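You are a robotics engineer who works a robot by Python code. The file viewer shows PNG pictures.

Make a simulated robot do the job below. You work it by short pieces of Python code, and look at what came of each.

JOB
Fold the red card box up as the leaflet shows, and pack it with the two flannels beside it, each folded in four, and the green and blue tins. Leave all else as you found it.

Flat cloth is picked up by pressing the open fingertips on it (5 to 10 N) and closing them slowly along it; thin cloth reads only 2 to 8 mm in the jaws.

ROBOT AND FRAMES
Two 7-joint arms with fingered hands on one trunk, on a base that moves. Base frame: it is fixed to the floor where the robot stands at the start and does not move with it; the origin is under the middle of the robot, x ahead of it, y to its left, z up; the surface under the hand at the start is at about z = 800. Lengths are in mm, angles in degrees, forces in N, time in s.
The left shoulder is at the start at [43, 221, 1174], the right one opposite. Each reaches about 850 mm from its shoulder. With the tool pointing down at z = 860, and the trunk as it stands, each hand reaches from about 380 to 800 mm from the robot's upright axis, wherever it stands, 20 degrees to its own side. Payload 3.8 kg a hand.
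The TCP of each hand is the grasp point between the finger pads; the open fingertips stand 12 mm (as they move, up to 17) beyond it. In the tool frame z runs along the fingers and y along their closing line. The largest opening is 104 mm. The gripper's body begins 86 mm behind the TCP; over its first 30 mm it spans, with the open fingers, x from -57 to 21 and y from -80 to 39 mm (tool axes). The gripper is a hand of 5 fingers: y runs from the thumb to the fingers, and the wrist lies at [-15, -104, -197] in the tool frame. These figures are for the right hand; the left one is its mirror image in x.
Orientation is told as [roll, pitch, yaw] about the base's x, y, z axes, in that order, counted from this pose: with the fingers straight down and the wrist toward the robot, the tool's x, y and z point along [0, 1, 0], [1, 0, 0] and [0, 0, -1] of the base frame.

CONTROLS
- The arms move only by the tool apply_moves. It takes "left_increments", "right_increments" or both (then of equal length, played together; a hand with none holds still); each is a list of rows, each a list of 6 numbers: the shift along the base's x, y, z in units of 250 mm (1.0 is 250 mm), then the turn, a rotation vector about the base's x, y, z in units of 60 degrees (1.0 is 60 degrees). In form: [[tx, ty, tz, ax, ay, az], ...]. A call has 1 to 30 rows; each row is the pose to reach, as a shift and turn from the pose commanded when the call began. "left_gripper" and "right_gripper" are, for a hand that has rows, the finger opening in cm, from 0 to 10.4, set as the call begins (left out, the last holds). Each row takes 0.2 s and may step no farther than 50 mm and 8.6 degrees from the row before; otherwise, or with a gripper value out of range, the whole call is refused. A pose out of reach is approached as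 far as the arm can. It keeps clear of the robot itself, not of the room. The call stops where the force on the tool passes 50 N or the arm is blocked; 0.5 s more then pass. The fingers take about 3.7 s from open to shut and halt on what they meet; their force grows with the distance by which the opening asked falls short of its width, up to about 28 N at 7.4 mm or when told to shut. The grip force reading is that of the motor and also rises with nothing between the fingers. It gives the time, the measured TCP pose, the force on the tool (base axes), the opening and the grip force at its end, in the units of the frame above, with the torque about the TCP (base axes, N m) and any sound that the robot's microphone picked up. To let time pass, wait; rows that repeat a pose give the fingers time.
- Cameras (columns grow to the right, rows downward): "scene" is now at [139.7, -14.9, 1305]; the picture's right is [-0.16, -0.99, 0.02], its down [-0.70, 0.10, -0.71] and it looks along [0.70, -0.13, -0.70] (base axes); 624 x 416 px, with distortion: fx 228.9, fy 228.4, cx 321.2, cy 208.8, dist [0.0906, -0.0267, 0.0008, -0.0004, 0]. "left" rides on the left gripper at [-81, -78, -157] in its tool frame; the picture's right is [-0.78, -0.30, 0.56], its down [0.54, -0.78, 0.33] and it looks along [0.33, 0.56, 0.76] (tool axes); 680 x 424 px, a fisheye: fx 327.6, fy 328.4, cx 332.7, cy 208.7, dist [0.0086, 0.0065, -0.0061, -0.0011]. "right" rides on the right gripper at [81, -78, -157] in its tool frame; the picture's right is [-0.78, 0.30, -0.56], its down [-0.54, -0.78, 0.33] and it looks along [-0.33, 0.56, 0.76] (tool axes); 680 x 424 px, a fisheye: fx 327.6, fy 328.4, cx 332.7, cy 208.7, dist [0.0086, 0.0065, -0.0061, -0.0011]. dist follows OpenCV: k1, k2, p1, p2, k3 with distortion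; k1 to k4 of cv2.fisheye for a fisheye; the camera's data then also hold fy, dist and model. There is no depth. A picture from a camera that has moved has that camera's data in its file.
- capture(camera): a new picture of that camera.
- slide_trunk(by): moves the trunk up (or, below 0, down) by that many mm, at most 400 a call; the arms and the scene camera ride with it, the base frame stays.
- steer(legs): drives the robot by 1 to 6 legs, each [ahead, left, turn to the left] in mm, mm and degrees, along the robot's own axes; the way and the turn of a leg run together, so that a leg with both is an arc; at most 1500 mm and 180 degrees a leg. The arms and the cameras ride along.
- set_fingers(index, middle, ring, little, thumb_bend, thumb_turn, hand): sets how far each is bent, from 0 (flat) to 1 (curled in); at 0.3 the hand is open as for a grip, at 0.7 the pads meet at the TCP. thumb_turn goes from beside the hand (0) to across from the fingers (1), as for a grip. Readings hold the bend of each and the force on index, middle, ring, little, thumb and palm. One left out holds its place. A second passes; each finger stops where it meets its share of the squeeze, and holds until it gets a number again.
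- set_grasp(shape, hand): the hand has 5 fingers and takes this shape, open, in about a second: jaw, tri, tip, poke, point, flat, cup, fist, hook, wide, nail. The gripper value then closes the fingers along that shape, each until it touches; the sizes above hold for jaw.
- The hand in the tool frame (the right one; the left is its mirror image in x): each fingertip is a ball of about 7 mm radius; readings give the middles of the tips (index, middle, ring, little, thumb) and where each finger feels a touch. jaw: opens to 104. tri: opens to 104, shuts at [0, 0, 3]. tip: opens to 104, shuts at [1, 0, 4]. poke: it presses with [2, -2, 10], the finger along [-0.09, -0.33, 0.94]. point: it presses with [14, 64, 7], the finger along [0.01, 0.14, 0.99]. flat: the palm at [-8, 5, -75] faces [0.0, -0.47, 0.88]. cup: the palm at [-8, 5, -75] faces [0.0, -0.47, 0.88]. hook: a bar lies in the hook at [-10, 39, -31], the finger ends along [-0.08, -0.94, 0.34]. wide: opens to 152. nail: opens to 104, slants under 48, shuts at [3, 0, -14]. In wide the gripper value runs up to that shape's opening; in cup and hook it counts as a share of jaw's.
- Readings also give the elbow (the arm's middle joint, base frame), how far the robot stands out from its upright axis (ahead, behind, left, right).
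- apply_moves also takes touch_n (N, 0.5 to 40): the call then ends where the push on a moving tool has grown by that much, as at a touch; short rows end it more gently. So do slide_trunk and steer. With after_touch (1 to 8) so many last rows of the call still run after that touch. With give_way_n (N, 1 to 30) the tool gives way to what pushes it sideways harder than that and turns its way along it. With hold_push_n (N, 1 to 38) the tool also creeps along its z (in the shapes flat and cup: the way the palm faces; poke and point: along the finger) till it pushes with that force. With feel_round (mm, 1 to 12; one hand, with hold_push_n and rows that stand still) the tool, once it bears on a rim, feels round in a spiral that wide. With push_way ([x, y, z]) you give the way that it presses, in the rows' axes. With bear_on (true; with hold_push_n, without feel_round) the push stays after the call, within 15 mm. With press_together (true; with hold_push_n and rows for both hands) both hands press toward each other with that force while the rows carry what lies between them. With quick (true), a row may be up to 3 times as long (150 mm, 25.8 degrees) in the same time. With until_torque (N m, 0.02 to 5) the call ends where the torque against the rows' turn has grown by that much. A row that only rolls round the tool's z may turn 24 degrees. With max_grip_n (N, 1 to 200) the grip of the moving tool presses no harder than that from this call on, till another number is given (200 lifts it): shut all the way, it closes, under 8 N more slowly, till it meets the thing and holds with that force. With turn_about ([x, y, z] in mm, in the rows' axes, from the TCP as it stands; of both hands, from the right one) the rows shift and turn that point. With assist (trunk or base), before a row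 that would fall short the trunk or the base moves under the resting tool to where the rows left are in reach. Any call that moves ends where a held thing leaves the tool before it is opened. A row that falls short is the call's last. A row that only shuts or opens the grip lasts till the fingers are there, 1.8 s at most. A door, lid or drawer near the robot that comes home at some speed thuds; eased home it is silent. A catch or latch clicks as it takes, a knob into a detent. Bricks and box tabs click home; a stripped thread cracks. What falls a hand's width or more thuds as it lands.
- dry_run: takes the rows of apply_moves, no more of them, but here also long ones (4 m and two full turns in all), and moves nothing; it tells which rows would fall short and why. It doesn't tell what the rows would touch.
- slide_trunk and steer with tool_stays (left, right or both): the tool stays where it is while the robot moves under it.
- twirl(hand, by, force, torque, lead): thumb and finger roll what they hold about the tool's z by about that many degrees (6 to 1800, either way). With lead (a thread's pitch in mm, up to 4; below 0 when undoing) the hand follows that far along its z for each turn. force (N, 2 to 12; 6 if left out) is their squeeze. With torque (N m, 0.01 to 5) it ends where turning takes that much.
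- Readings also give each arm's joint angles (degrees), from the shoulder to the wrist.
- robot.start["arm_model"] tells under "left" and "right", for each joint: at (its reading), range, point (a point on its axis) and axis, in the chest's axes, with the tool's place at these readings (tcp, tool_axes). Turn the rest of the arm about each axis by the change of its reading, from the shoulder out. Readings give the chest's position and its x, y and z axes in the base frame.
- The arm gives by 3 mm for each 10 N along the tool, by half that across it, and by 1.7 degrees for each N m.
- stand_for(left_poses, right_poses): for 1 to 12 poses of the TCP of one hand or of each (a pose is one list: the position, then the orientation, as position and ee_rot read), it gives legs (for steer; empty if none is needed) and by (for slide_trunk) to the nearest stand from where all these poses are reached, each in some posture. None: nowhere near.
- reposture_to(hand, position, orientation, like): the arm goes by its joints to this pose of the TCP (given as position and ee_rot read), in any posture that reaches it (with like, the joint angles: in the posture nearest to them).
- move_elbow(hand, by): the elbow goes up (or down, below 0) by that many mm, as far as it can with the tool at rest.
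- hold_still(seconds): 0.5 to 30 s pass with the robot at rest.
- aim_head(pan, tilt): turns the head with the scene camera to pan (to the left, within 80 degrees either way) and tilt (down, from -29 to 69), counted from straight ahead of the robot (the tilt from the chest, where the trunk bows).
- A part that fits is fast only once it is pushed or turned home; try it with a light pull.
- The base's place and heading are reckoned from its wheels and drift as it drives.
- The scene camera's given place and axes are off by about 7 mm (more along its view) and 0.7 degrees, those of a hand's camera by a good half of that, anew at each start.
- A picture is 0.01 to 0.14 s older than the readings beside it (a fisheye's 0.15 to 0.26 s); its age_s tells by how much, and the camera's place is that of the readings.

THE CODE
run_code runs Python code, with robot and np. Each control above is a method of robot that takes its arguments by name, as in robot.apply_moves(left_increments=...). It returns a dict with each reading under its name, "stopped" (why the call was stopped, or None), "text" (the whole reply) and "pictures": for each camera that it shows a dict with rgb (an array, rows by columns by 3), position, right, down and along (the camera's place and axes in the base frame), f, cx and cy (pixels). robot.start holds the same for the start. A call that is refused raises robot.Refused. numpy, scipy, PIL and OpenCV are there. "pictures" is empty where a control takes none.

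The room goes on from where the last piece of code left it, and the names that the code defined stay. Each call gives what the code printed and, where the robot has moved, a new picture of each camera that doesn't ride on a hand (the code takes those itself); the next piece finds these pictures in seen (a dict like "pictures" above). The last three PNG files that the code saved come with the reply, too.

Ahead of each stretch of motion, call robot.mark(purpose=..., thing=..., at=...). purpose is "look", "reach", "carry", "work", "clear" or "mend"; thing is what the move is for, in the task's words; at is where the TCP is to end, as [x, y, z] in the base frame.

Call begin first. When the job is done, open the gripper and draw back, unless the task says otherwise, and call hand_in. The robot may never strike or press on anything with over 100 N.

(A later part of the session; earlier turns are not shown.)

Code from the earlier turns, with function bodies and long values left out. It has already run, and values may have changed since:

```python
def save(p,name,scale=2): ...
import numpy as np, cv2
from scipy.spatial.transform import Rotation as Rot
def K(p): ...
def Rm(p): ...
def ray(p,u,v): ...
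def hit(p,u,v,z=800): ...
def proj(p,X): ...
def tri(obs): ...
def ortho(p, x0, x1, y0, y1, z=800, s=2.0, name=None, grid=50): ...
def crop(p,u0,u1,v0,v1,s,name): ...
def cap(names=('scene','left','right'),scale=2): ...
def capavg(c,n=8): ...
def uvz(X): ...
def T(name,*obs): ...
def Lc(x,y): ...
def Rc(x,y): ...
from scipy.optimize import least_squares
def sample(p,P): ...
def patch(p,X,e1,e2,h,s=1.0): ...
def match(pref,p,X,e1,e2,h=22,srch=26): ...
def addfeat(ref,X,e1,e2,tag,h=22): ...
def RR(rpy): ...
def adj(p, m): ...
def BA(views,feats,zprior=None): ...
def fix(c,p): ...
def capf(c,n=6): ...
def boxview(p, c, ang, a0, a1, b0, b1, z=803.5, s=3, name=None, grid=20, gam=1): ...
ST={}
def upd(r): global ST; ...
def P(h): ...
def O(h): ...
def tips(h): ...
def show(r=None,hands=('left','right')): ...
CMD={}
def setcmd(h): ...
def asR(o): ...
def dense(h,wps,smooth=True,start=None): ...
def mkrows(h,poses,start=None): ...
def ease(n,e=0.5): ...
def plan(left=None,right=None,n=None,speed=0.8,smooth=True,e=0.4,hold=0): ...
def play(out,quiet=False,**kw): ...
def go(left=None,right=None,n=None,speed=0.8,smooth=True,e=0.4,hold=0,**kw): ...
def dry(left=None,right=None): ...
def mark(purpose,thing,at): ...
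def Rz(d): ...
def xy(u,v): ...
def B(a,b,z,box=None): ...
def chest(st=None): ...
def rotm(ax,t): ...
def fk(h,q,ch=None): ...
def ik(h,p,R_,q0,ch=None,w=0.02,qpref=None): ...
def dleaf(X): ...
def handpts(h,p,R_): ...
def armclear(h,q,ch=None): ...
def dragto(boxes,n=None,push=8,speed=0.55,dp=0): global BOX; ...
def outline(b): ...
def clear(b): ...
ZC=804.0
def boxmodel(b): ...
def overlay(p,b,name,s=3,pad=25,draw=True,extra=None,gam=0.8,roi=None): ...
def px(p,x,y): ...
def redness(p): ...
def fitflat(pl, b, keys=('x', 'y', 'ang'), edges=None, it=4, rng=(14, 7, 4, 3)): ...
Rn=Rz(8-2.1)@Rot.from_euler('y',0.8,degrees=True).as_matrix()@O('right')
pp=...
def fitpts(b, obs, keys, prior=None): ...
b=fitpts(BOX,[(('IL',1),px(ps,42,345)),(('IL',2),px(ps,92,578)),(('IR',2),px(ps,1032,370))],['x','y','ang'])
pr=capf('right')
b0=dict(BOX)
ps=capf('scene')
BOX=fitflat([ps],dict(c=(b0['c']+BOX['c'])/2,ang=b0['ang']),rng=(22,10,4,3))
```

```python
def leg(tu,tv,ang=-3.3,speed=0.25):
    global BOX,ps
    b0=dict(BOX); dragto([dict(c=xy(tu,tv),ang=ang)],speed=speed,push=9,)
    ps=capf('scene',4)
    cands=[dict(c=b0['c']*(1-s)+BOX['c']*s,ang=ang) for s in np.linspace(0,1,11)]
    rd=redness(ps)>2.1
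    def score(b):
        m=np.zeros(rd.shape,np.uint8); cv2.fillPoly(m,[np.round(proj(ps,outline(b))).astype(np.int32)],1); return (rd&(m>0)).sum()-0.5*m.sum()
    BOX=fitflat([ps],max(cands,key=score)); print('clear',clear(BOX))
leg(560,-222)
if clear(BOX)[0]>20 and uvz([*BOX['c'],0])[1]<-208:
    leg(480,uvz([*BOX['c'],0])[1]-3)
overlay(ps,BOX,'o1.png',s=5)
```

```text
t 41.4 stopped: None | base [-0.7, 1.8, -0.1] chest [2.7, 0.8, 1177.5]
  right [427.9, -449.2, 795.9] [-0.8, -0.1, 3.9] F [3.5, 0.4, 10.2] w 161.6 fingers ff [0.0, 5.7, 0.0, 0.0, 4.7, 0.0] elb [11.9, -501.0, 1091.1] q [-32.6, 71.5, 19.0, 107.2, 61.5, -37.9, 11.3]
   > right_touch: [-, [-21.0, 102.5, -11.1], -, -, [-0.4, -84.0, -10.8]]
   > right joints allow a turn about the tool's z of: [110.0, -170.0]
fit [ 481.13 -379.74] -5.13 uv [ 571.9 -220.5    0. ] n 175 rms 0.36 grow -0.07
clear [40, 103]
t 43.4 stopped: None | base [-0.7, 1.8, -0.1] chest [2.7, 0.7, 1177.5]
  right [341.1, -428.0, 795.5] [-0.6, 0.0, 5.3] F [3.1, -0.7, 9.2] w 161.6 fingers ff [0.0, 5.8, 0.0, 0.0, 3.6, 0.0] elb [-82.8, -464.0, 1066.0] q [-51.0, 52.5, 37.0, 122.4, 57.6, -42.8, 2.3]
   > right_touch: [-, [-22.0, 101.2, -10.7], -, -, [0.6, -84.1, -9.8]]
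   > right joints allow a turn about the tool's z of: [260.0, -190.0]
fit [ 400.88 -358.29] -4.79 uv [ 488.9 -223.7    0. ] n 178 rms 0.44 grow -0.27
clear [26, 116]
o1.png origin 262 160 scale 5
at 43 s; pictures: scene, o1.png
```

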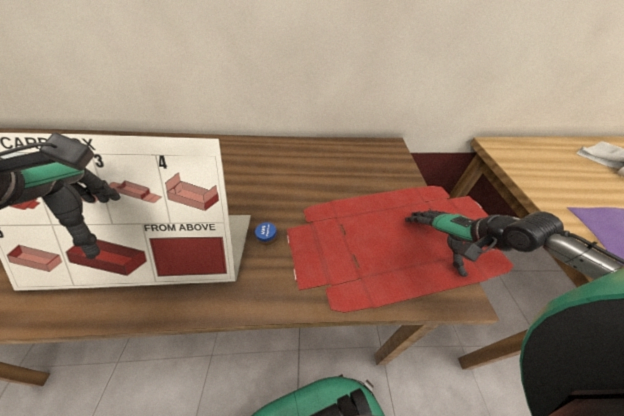

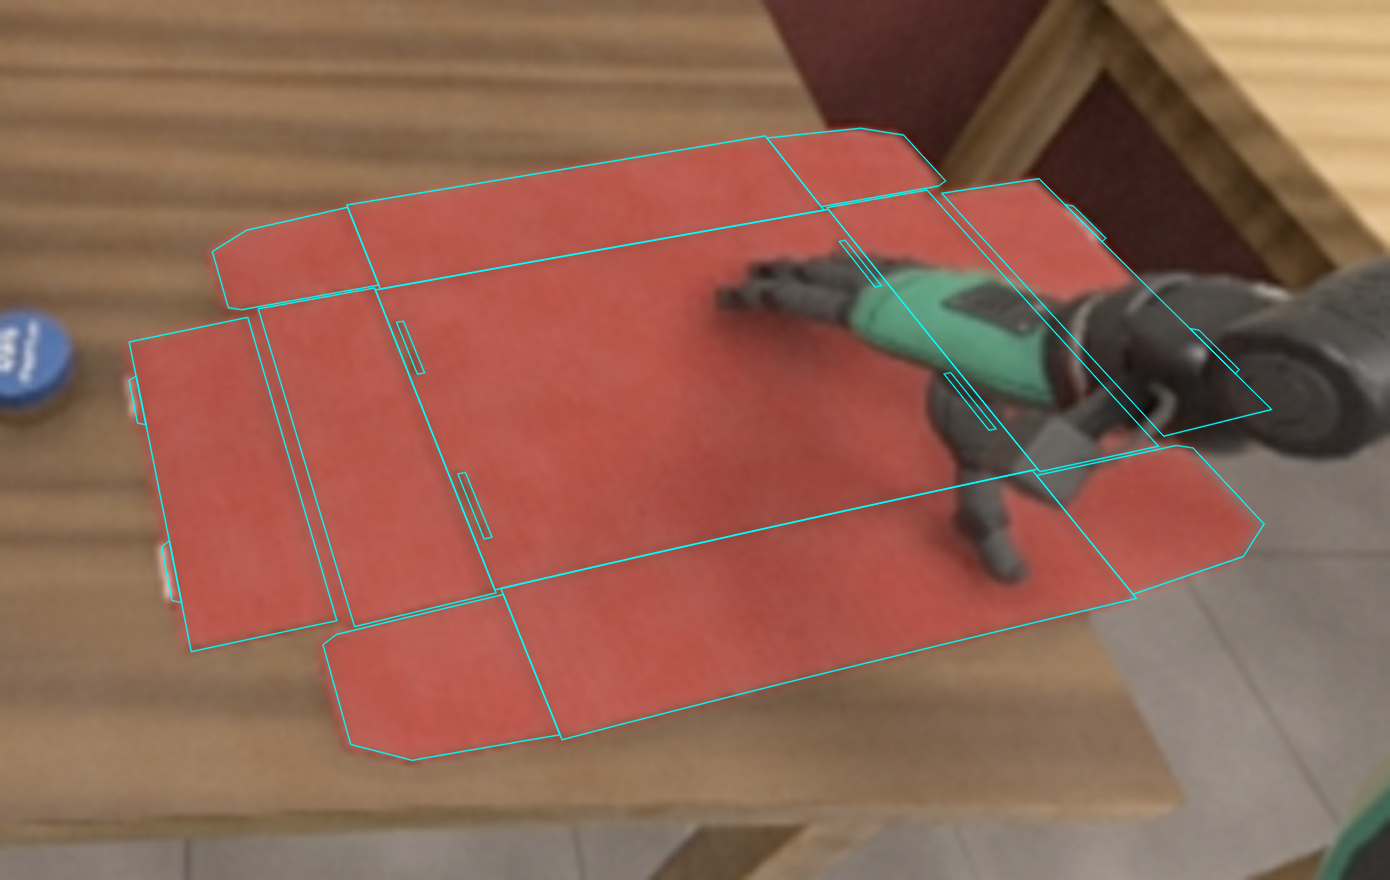

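```python
dry(right=[(CMD['right'][0]+[*xy(-62,20),0],None)])
leg(425,-203,ang=-4.8)
overlay(ps,BOX,'o1.png',s=4)
print(ST['stands out'])
```

```text
dry: every row is in reach
right fingertips at the last pose, as now bent (base frame): [[376.0, -370.0, 809.0], [388.0, -402.0, 804.0], [381.0, -414.0, 809.0], [368.0, -428.0, 828.0], [202.0, -399.0, 807.0]]
t 45.0 stopped: None | base [-0.7, 1.8, -0.1] chest [2.8, 0.4, 1177.5]
  right [285.8, -389.4, 794.9] [-0.8, -0.1, 5.7] F [2.8, -1.9, 8.2] w 161.6 fingers ff [0.0, 4.8, 0.0, 0.0, 3.7, 0.1] elb [-137.1, -427.1, 1067.0] q [-59.4, 41.2, 38.9, 134.1, 50.7, -42.8, 1.9]
   > right_touch: [-, [-22.8, 100.2, -11.3], -, -, [-1.0, -83.4, -10.3]]
   > right joints allow a turn about the tool's z of: [120.0, -210.0]
fit [ 347.7  -322.37] -4.84 uv [ 427.5 -205.1    0. ] n 159 rms 0.46 grow -0.28
clear [19, 137]
o1.png origin 252 173 scale 4
[550.0, 330.0, 470.0, 500.0]
at 45 s; pictures: scene, o1.png
```

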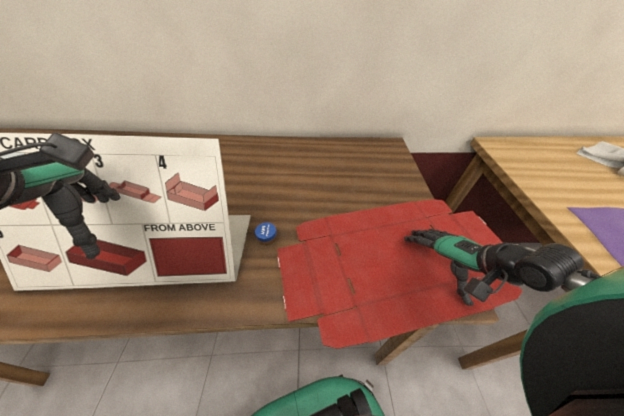

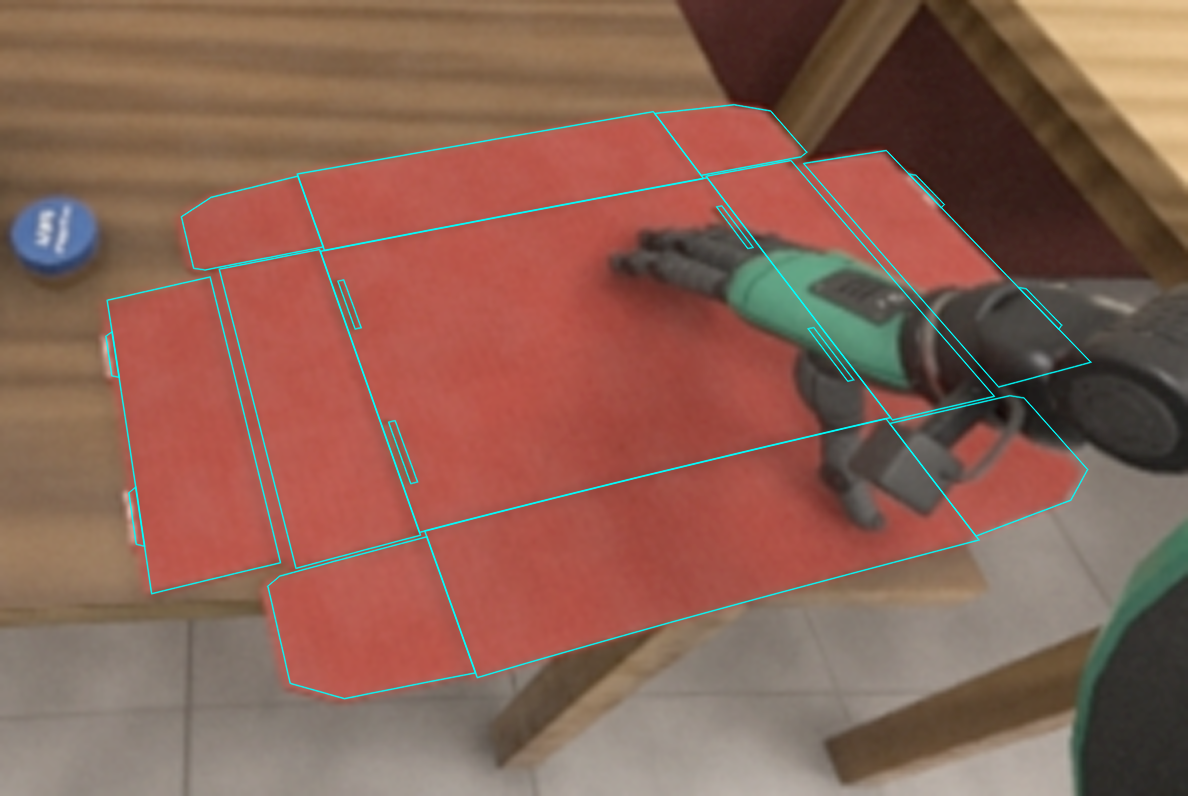

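```python
mark('clear','red card box blank',P('right')+[40,0,75])
setcmd('right')
go(right=[(P('right')+[0,0,25],None),(P('right')+[45,0,80],[0,0,20])],quiet=True)
mark('reach','red card box blank',P('right'))
r=upd(robot.steer(legs=[[-130,-50,0],[-80,-225,-4.8]],tool_stays='right')); show(r); setcmd('left'); setcmd('right')
r=upd(robot.aim_head(pan=0,tilt=42))
ps=capf('scene'); overlay(ps,BOX,'o1.png',s=4)
```

```text
t 54.2 stopped: None | base [-216.8, -268.2, -4.9] chest [-217.1, -265.3, 1178.7]
  left [274.8, -88.6, 988.6] [0.1, -0.5, -4.4] F [-0.1, 0.4, 0.2] w 103.7 jaw ff [0.0, 0.1, 0.0, 0.1, 0.1, 0.1] elb [-13.0, 116.9, 982.1] q [34.1, 38.8, -15.6, 127.2, 33.9, -101.7, 33.9]
  right [311.6, -382.6, 857.5] [-0.1, 1.1, 16.2] F [0.2, 0.1, 0.0] w 160.9 fingers ff [0.1, 0.0, 0.0, 0.0, 0.0, 0.0] elb [-33.1, -616.9, 966.0] q [41.3, 26.8, -41.3, 102.5, 29.3, -77.0, 24.0]
o1.png origin 193 149 scale 4
at 55 s; pictures: scene, o1.png
```

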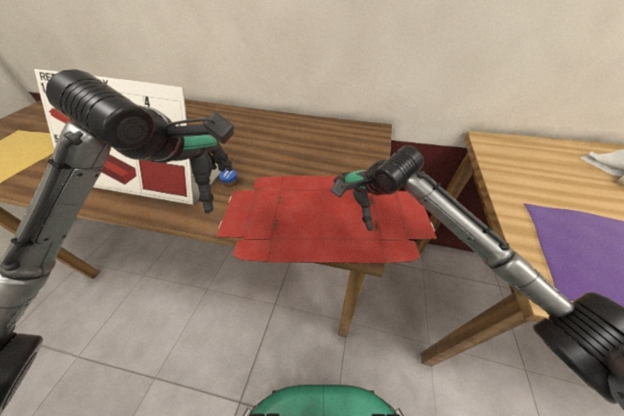

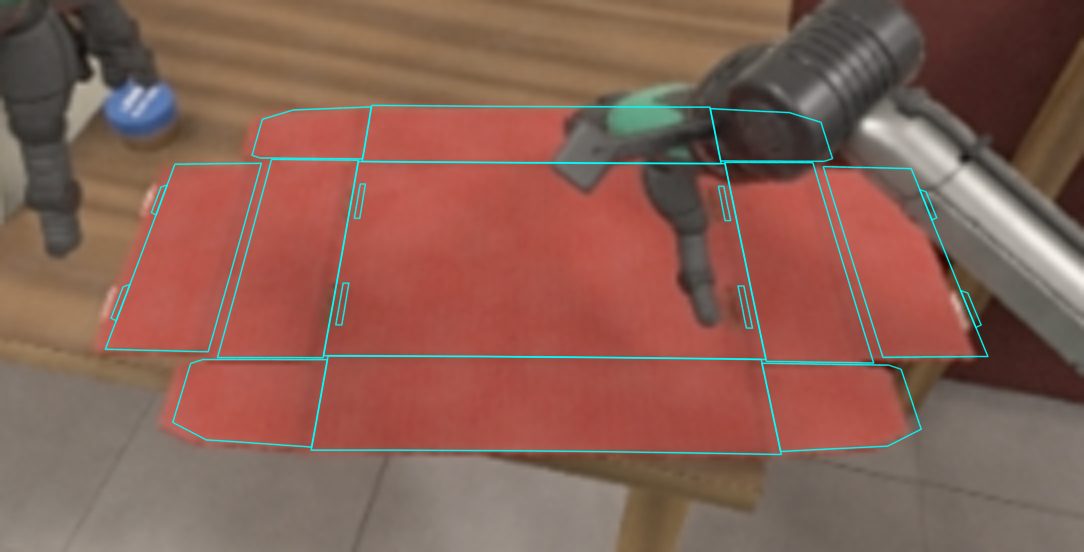

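```python
pl_=capf('left'); pr=capf('right')
for p in (ps,pl_,pr): fitflat([p],BOX)
BOX=fitflat([ps,pl_,pr],BOX)
overlay(pl_,BOX,'o1.png',s=2,roi=(0,680,0,424))
mark('reach','red card box floor',B(0,-80,814))
r=upd(robot.set_grasp(shape='poke',hand='right')); print(ST['right_fingertips'])
r=upd(robot.set_grasp(shape='nail',hand='left')); print(ST['left_fingertips']); show(r)
```

```text
fit [ 346.08 -317.61] -4.76 uv [ 424.5 -201.1    0. ] n 130 rms 0.51 grow -0.09
fit [ 348.61 -314.97] -4.74 uv [ 426.2 -197.8    0. ] n 110 rms 0.54 grow -0.62
fit [ 347.59 -312.84] -5.2 uv [ 424.6 -196.1    0. ] n 40 rms 0.33 grow -0.4
fit [ 347.06 -316.37] -4.74 uv [ 425.1 -199.6    0. ] n 278 rms 0.61 grow 0.16
o1.png origin 0 0 scale 2
[[1.8, 6.3, 4.7], [-9.4, -4.8, -41.5], [-24.8, -7.2, -52.8], [-37.8, -7.4, -57.0], [11.0, -0.2, -37.1]]
[[-0.5, 57.4, 3.4], [9.3, -4.4, -43.3], [24.9, -7.1, -49.7], [37.0, -8.6, -56.3], [0.2, -59.4, 1.8]]
t 57.9 stopped: None | base [-216.8, -268.2, -4.9] chest [-217.4, -265.6, 1178.7]
  left [274.5, -88.9, 988.9] [0.1, -0.5, -4.4] F [-0.2, 0.3, 0.2] w 103.7 nail ff [0.0, 0.0, 0.1, 0.0, 0.0, 0.0] elb [-13.0, 116.9, 982.1] q [34.1, 38.8, -15.6, 127.2, 33.9, -101.7, 33.9]
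  right [311.4, -382.8, 857.7] [-0.1, 1.1, 16.2] F [0.2, 0.1, 0.1] w 0.0 poke ff [0.0, 0.0, 0.1, 0.0, 0.1, 0.1] elb [-33.1, -616.9, 966.0] q [41.3, 26.8, -41.3, 102.5, 29.3, -77.0, 24.0]
at 58 s; pictures: scene, o1.png
```

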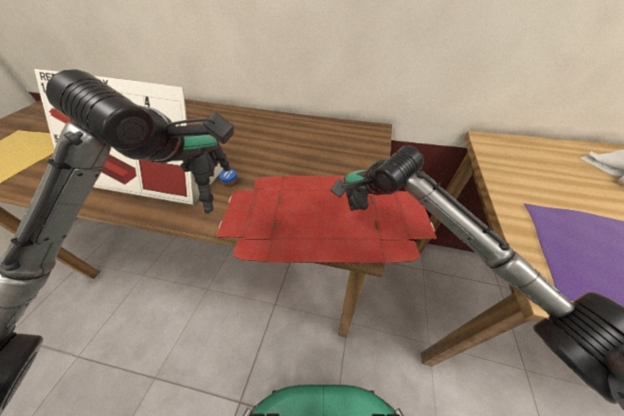

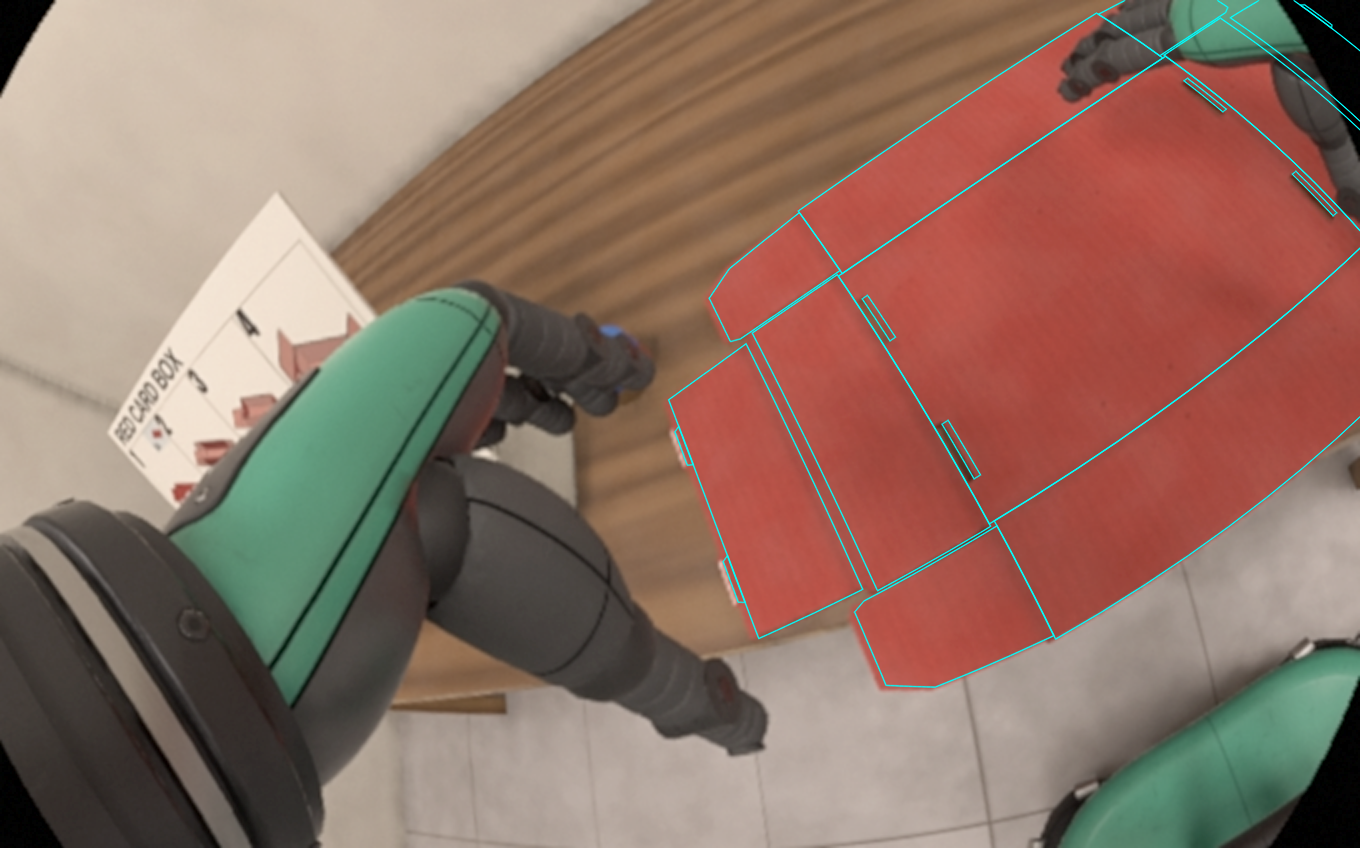

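```python
def RB(yaw,pitch=0,roll=0): return Rz(BOX['ang']+yaw)@RR([roll,pitch,0])
def toB(X): X=np.atleast_2d(X); return np.round((X-[*BOX['c'],0])@Rz(BOX['ang']),1)
setcmd('left'); setcmd('right')
wl=[(B(-130,170,900),RB(0,-8)),(B(-155,105,835),RB(0,-15))]
wr=[(B(0,-85,824),RB(50))]
dry(left=wl,right=wr)
go(left=wl,right=wr,left_gripper=4.4,speed=0.55)
go(right=[(B(0,-85,816),None)],n=2,hold=3,hold_push_n=10,bear_on=True)
print(ST['left_fingertips'],ST['left_grip_width']); print(toB(tips('left')))
pl_=capf('left'); save(pl_,'left.png'); pr=capf('right'); save(pr,'right.png')
```

```text
Traceback (most recent call last):
  File "code31", line 7, in <module>
    dry(left=wl,right=wr)
    ~~~^^^^^^^^^^^^^^^^^^
  File "code12", line 71, in dry
    r=robot.dry_run(**a); print('dry:',r['text']); return r
Refused: give rows for one hand, or as many for the one as for the other
at 58 s; pictures: none, as the robot has not moved
```

```python
dry(left=wl); dry(right=wr)
go(left=wl,right=wr,left_gripper=4.4,speed=0.55)
go(right=[(B(0,-85,816),None)],n=2,hold=3,hold_push_n=10,bear_on=True)
print(ST['left_fingertips'],ST['left_grip_width']); print(toB(tips('left')))
pl_=capf('left'); save(pl_,'left.png'); pr=capf('right'); save(pr,'right.png')
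```

```text
dry: every row is in reach
left fingertips at the last pose, as now bent (base frame): [[258.0, -204.0, 848.0], [187.0, -189.0, 876.0], [184.0, -171.0, 882.0], [181.0, -160.0, 887.0], [145.0, -194.0, 818.0]]
dry: every row is in reach
right fingertips at the last pose, as now bent (base frame): [[339.0, -399.0, 821.0], [343.0, -410.0, 871.0], [353.0, -424.0, 879.0], [361.0, -434.0, 886.0], [334.0, -399.0, 865.0]]
t 60.1 stopped: None | base [-216.8, -268.2, -4.9] chest [-217.4, -265.6, 1178.7]
  left [200.7, -199.0, 835.5] [0.2, -14.8, -4.8] F [0.6, -0.1, -0.1] w 43.6 nail ff [0.0, 0.0, 0.1, 0.1, 0.0, 0.0] elb [-127.1, 94.2, 919.9] q [6.3, 33.3, -39.9, 133.5, -14.6, -76.1, 51.9]
  right [339.9, -401.5, 824.3] [0.0, -0.4, 45.3] F [0.0, 0.1, 0.0] w 0.0 poke ff [0.0, 0.0, 0.1, 0.1, 0.0, 0.1] elb [-19.9, -626.0, 982.9] q [45.8, 28.4, -41.3, 85.5, 56.0, -64.6, -18.1]
   > left joints allow a turn about the tool's z of: [280.0, -80.0]
   > right joints allow a turn about the tool's z of: [160.0, -70.0]
t 61.6 stopped: None | base [-216.8, -268.2, -4.9] chest [-218.5, -265.4, 1178.9]
  right [340.3, -401.6, 818.5] [-0.1, -0.6, 45.2] F [1.0, 0.0, 11.7] w 0.0 poke ff [11.2, 0.0, 0.1, 0.0, 0.0, 0.0] elb [-21.0, -623.9, 980.9] q [45.4, 28.2, -41.3, 84.6, 55.9, -63.6, -18.8]
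   > left_mean force: [0.42, 0.08, -0.02]
   > right_mean force: [2.2, 0.82, 12.66]
   > right_touch: [[5.0, 4.1, 11.4], -, -, -, -]
   > right joints allow a turn about the tool's z of: [160.0, -70.0]
[[-1.7, 28.9, -13.8], [8.9, -4.1, -47.7], [25.2, -7.6, -55.9], [36.0, -9.7, -61.2], [-1.1, -30.0, -14.8]] 43.6
[[-131.7  103.1  856.1]
 [-172.3  113.7  880.5]
 [-177.8  129.9  887.5]
 [-181.1  140.7  892.2]
 [-188.9  103.7  842. ]]
at 62 s; pictures: scene, left.png, right.png
```

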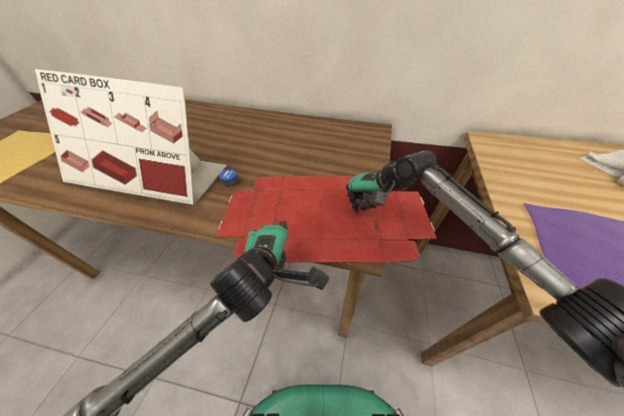

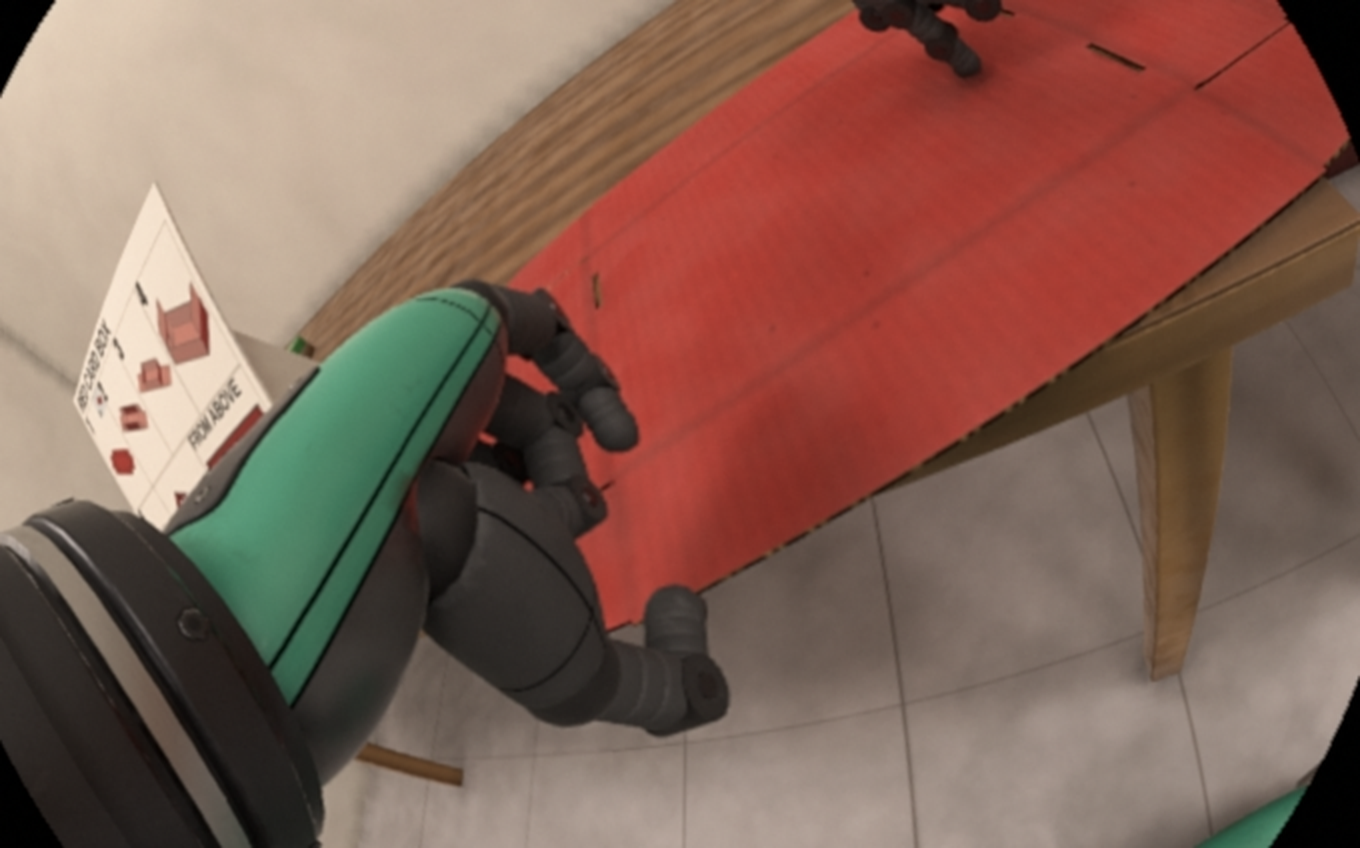

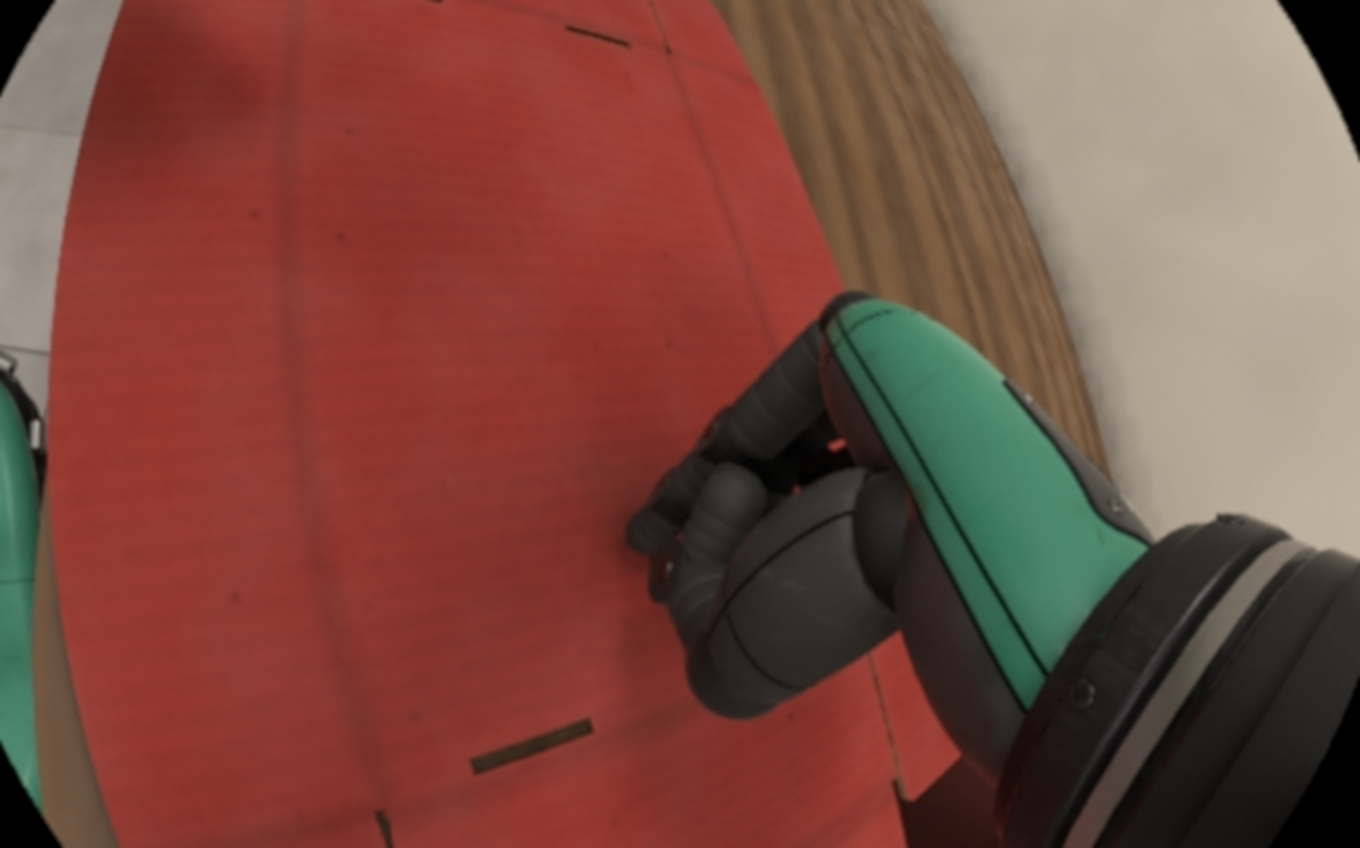

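```python
def tipl(h,i): return np.array(ST[h+'_fingertips'][i])
def at_tip(h,i,X,R_): return (np.array(X)-R_@tipl(h,i),R_)
def wallpt(s,th,b,rho=55,d=9.5,zc=None):
    t=np.radians(th); return B(s*(92+rho*np.cos(t)+d*np.sin(t)),b,(zc or ZC)+rho*np.sin(t)-d*np.cos(t))
ZC=805.5
Rn=RB(0,-27)
mark('work','near long wall of the box',at_tip('left',4,wallpt(-1,110,104),Rn)[0])
w1=[at_tip('left',4,B(-178,104,808),Rn),at_tip('left',4,B(-168,104,794),Rn),at_tip('left',4,B(-148,104,793.5),Rn)]
w2=[at_tip('left',4,wallpt(-1,t,104),Rn) for t in range(10,61,10)]
dry(left=w1+w2+[at_tip('left',4,wallpt(-1,110,104),Rn)])
go(left=w1,speed=0.35)
go(left=w2,speed=0.2,hold=2)
pl_=capf('left'); ps=capf('scene')
overlay(ps,dict(BOX,N=60),'o1.png',s=5); overlay(pl_,dict(BOX,N=60),'o2.png',s=2,roi=(0,680,0,424))
show(hands=('right',))
```

```text
dry: every row is in reach
left fingertips at the last pose, as now bent (base frame): [[326.0, -210.0, 887.0], [283.0, -197.0, 901.0], [278.0, -180.0, 908.0], [274.0, -169.0, 913.0], [274.0, -206.0, 861.0]]
t 63.5 stopped: None | base [-216.8, -268.2, -4.9] chest [-218.5, -265.3, 1179.3]
  left [241.1, -202.3, 794.6] [0.2, -27.1, -4.9] F [0.7, 0.2, -0.2] w 43.6 nail ff [0.0, 0.0, 0.1, 0.0, 0.0, 0.1] elb [-137.1, 91.2, 918.1] q [4.3, 32.6, -42.7, 121.0, -32.8, -58.0, 64.2]
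   > right_touch: [[5.9, 3.3, 10.1], -, -, -, -]
   > left joints allow a turn about the tool's z of: [300.0, -70.0]
t 65.8 stopped: None | base [-216.8, -268.2, -4.9] chest [-218.4, -265.1, 1178.7]
  left [260.6, -202.7, 848.2] [0.3, -27.4, -5.1] F [-1.4, 3.9, -4.5] w 43.9 nail ff [0.0, 0.0, 0.0, 0.1, 5.4, 0.0] elb [-110.9, 89.1, 919.9] q [9.9, 32.6, -40.7, 126.0, -24.2, -64.1, 57.2]
   > left_mean force: [-2.34, 4.19, -4.95]
   > left_touch: [-, -, -, -, [-1.7, -26.1, -19.8]]
   > right_mean force: [2.01, -2.72, 15.92]
   > right_touch: [[4.9, 5.4, 11.4], -, -, -, -]
   > left joints allow a turn about the tool's z of: [300.0, -80.0]
o1.png origin 191 149 scale 5
o2.png origin 0 0 scale 2
t 65.8 stopped: None | base [-216.8, -268.2, -4.9] chest [-218.4, -265.1, 1178.7]
  right [342.6, -399.9, 829.4] [-0.2, -0.7, 45.1] F [1.9, -2.8, 14.0] w 0.0 poke ff [14.3, 0.0, 0.0, 0.0, 0.0, 0.0] elb [-18.0, -623.8, 984.0] q [46.3, 28.1, -41.1, 85.2, 55.8, -64.7, -18.0]
   > left_mean force: [-2.34, 4.19, -4.95]
   > left_touch: [-, -, -, -, [-1.7, -26.1, -19.8]]
   > right_mean force: [2.01, -2.72, 15.92]
   > right_touch: [[4.9, 5.4, 11.4], -, -, -, -]
   > left joints allow a turn about the tool's z of: [300.0, -80.0]
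at 66 s; pictures: scene, o1.png, o2.png
```

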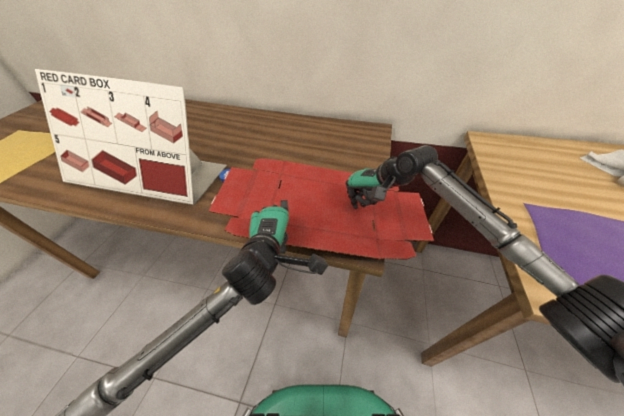

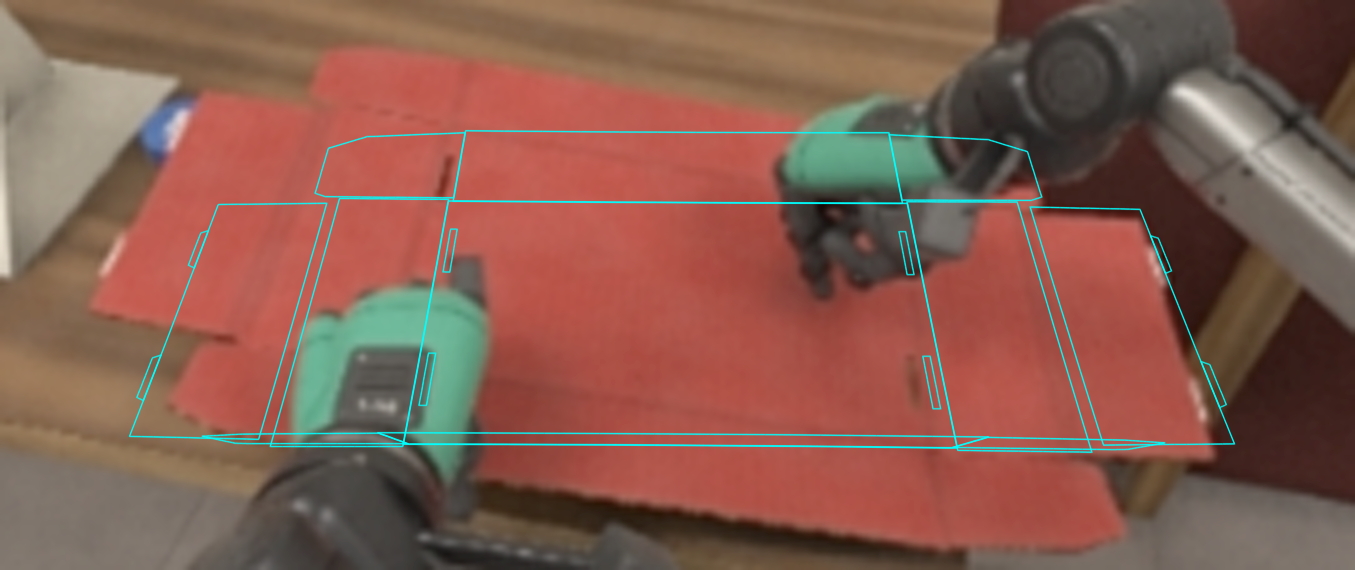

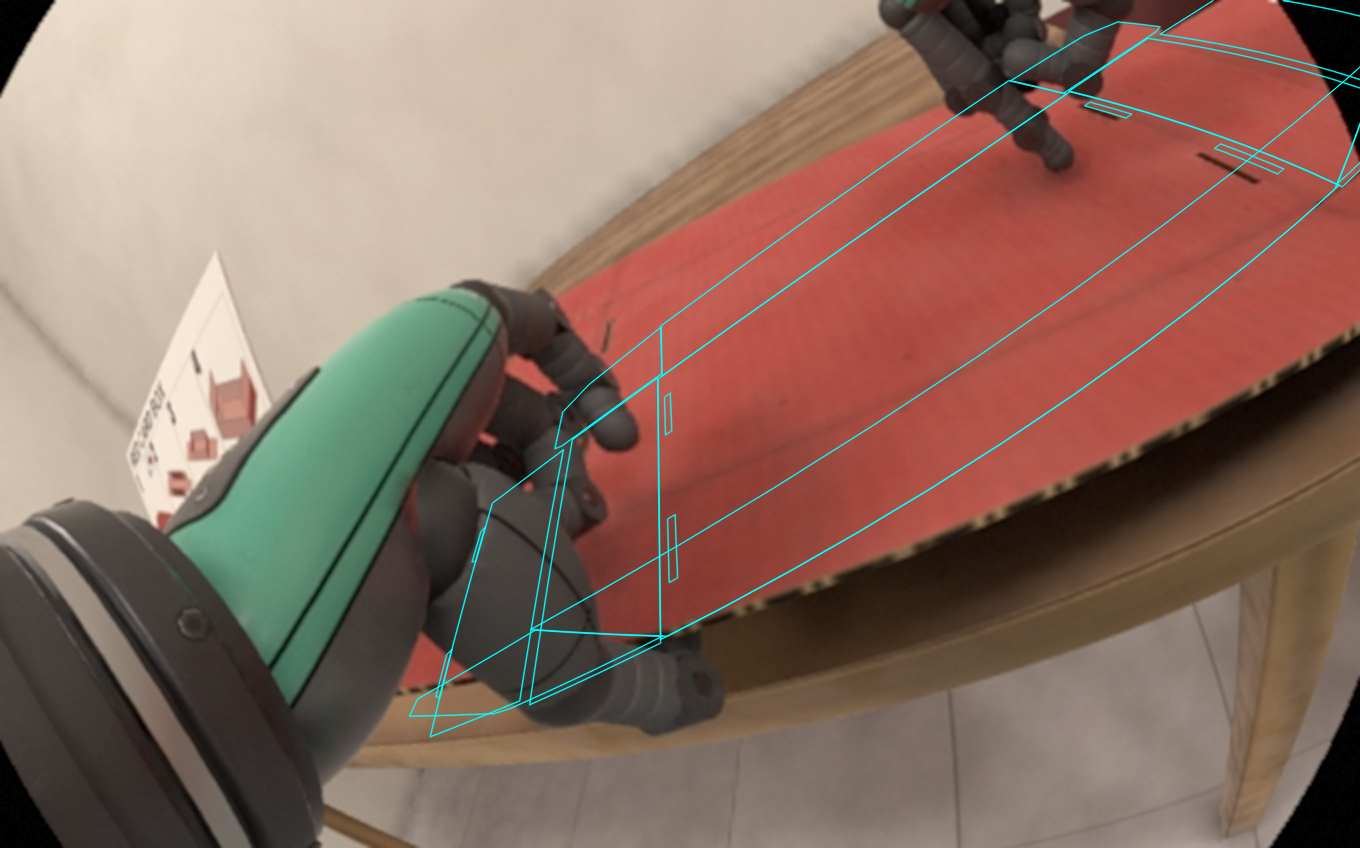

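```python
_bm=boxmodel
def boxmodel(b):
    M=_bm(dict(b,c=[0,0],ang=0,z=0))
    Rb=Rz(b['ang'])@Rot.from_euler('xy',[b.get('rx',0),b.get('ry',0)],degrees=True).as_matrix(); t=np.array([b['c'][0],b['c'][1],b.get('z',ZC)])
    return {k:v@Rb.T+t for k,v in M.items()}
obs=[(('IL',1),px(ps,200,92)),(('IL',2),px(ps,90,308)),(('IR',2),px(ps,1215,458)),(('IR',1),px(ps,1140,222)),(('F',1),px(ps,470,62)),(('NR',3),px(ps,1125,533)),(('N',2),px(ps,947,548)),(('NL',3),px(ps,168,405)),(('floor',0),px(ps,450,130)),(('floor',2),px(ps,932,457)),
(('slotR-1',1),px(pl_,1258,182)),(('slotR-1',0),px(pl_,1198,155)),(('slotL1',0),px(pl_,603,352)),(('slotL1',1),px(pl_,611,320))]
bt=fitpts(dict(BOX,N=10),obs,['x','y','ang','z','rx','ry','N'])
overlay(ps,bt,'o1.png',s=5); overlay(pl_,bt,'o2.png',s=2,roi=(0,680,0,424))
TINB=hit(ps,227.5,174,834.7)[:2]
print(TINB,toB([*TINB,0]),clear(bt))
```

```text
{'x': np.float64(355.0), 'y': np.float64(-311.7), 'ang': np.float64(-8.0), 'z': np.float64(830.6), 'rx': np.float64(8.8), 'ry': np.float64(-1.7), 'N': np.float64(16.2)} res [-0.4 -0.5 -1.3  2.4 -3.9  3.9 -2.4  2.7 -0.7 -1.8 -0.7  1.2  1.3 -1.1 -0.8  0.7 -1.5 -1.3  0.1 -2.1 -0.1 -0.4 -0.2 -2.4  2.1  0.6  1.  -0.8]
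o1.png origin 182 132 scale 5
o2.png origin 0 0 scale 2
[497.23 -21.25] [[125.3 306.5   0. ]] [-1, 118]
at 66 s; pictures: o1.png, o2.png
```

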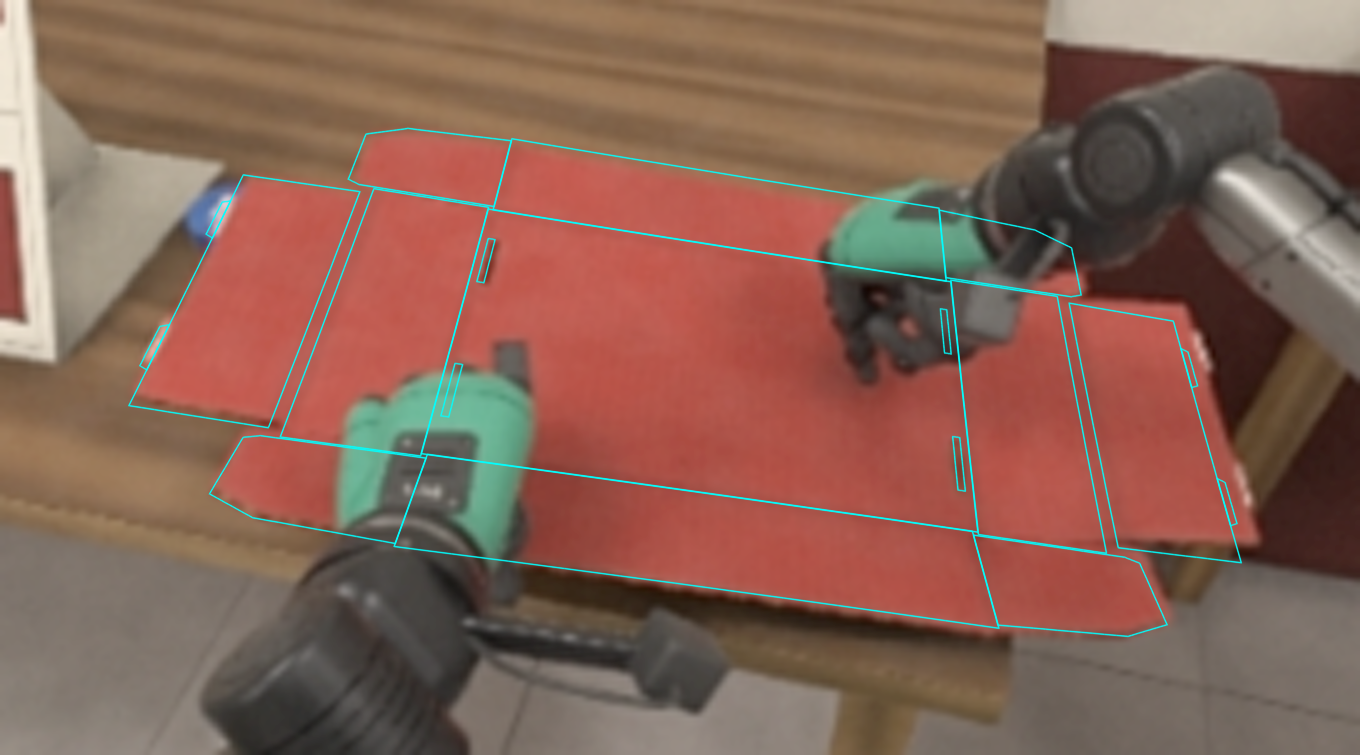

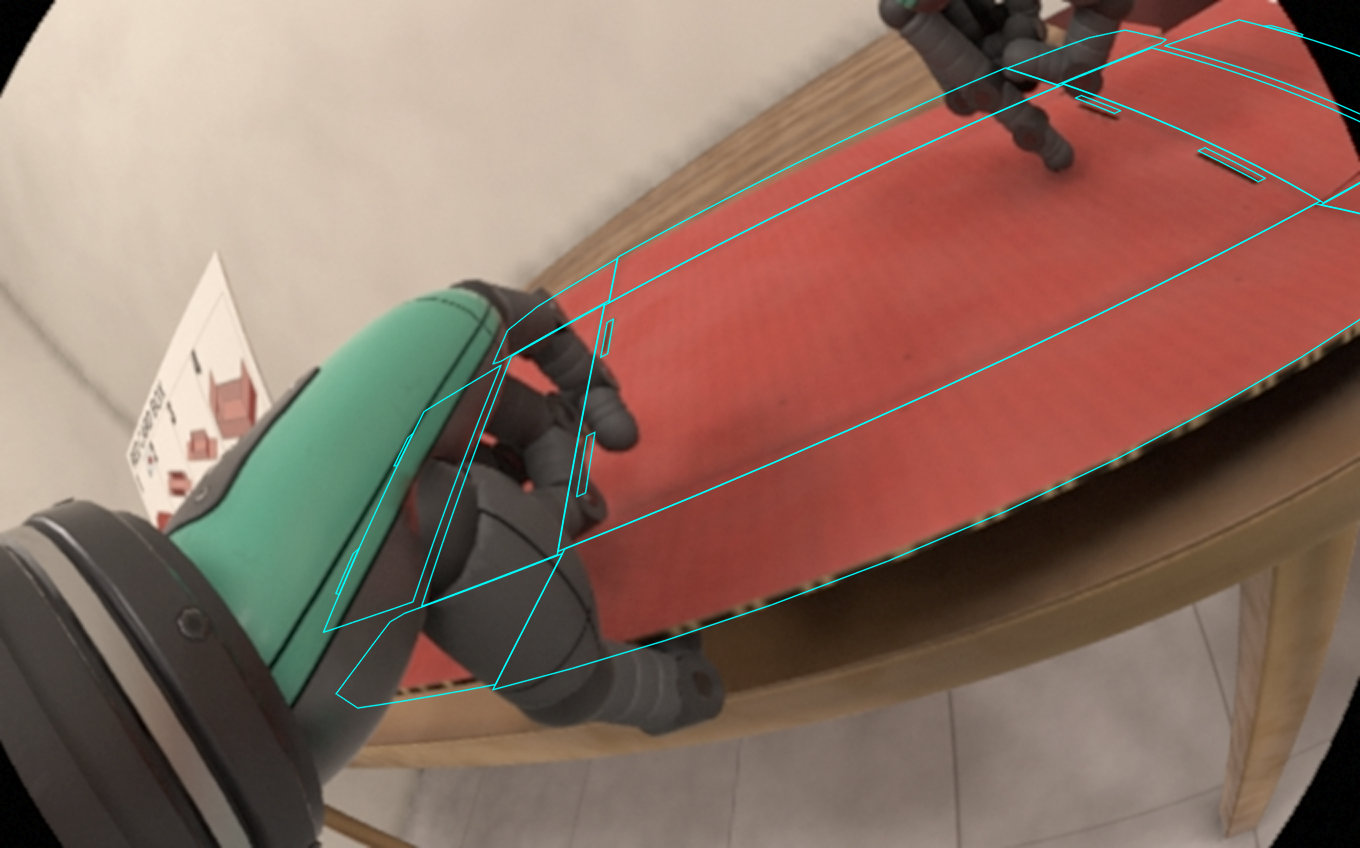

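```python
mark('mend','near long wall of the box',w1[-1][0])
go(left=w2[::-1][1:]+[w1[-1]],speed=0.25,hold=1)
show(hands=('right',))
ps=capf('scene'); pl_=capf('left')
b=fitflat([ps],BOX); overlay(ps,b,'o1.png',s=5); overlay(pl_,b,'o2.png',s=2,roi=(0,680,0,424))
```

```text
t 67.5 stopped: None | base [-216.8, -268.1, -4.9] chest [-218.0, -265.2, 1178.8]
  left [241.2, -202.3, 794.4] [0.2, -27.1, -4.9] F [0.7, 0.3, -0.2] w 44.6 nail ff [0.0, 0.0, 0.1, 0.1, 0.0, 0.0] elb [-139.0, 89.0, 915.8] q [3.9, 32.2, -42.3, 121.1, -32.8, -57.9, 63.8]
   > right_touch: [[4.5, 4.1, 11.7], -, -, -, -]
   > left joints allow a turn about the tool's z of: [300.0, -70.0]
t 67.5 stopped: None | base [-216.8, -268.1, -4.9] chest [-218.0, -265.2, 1178.8]
  right [340.6, -400.2, 819.0] [-0.1, -0.3, 45.3] F [2.1, 1.4, 5.5] w 0.0 poke ff [5.7, 0.0, 0.0, 0.0, 0.0, 0.0] elb [-20.0, -623.9, 982.0] q [45.6, 28.0, -41.4, 84.7, 55.7, -64.0, -18.5]
   > right_touch: [[4.5, 4.1, 11.7], -, -, -, -]
   > left joints allow a turn about the tool's z of: [300.0, -70.0]
fit [ 344.74 -315.  ] -4.76 uv [ 422.5 -199.     0. ] n 134 rms 0.47 grow -0.15
o1.png origin 190 150 scale 5
o2.png origin 0 0 scale 2
at 67 s; pictures: scene, o1.png, o2.png
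```

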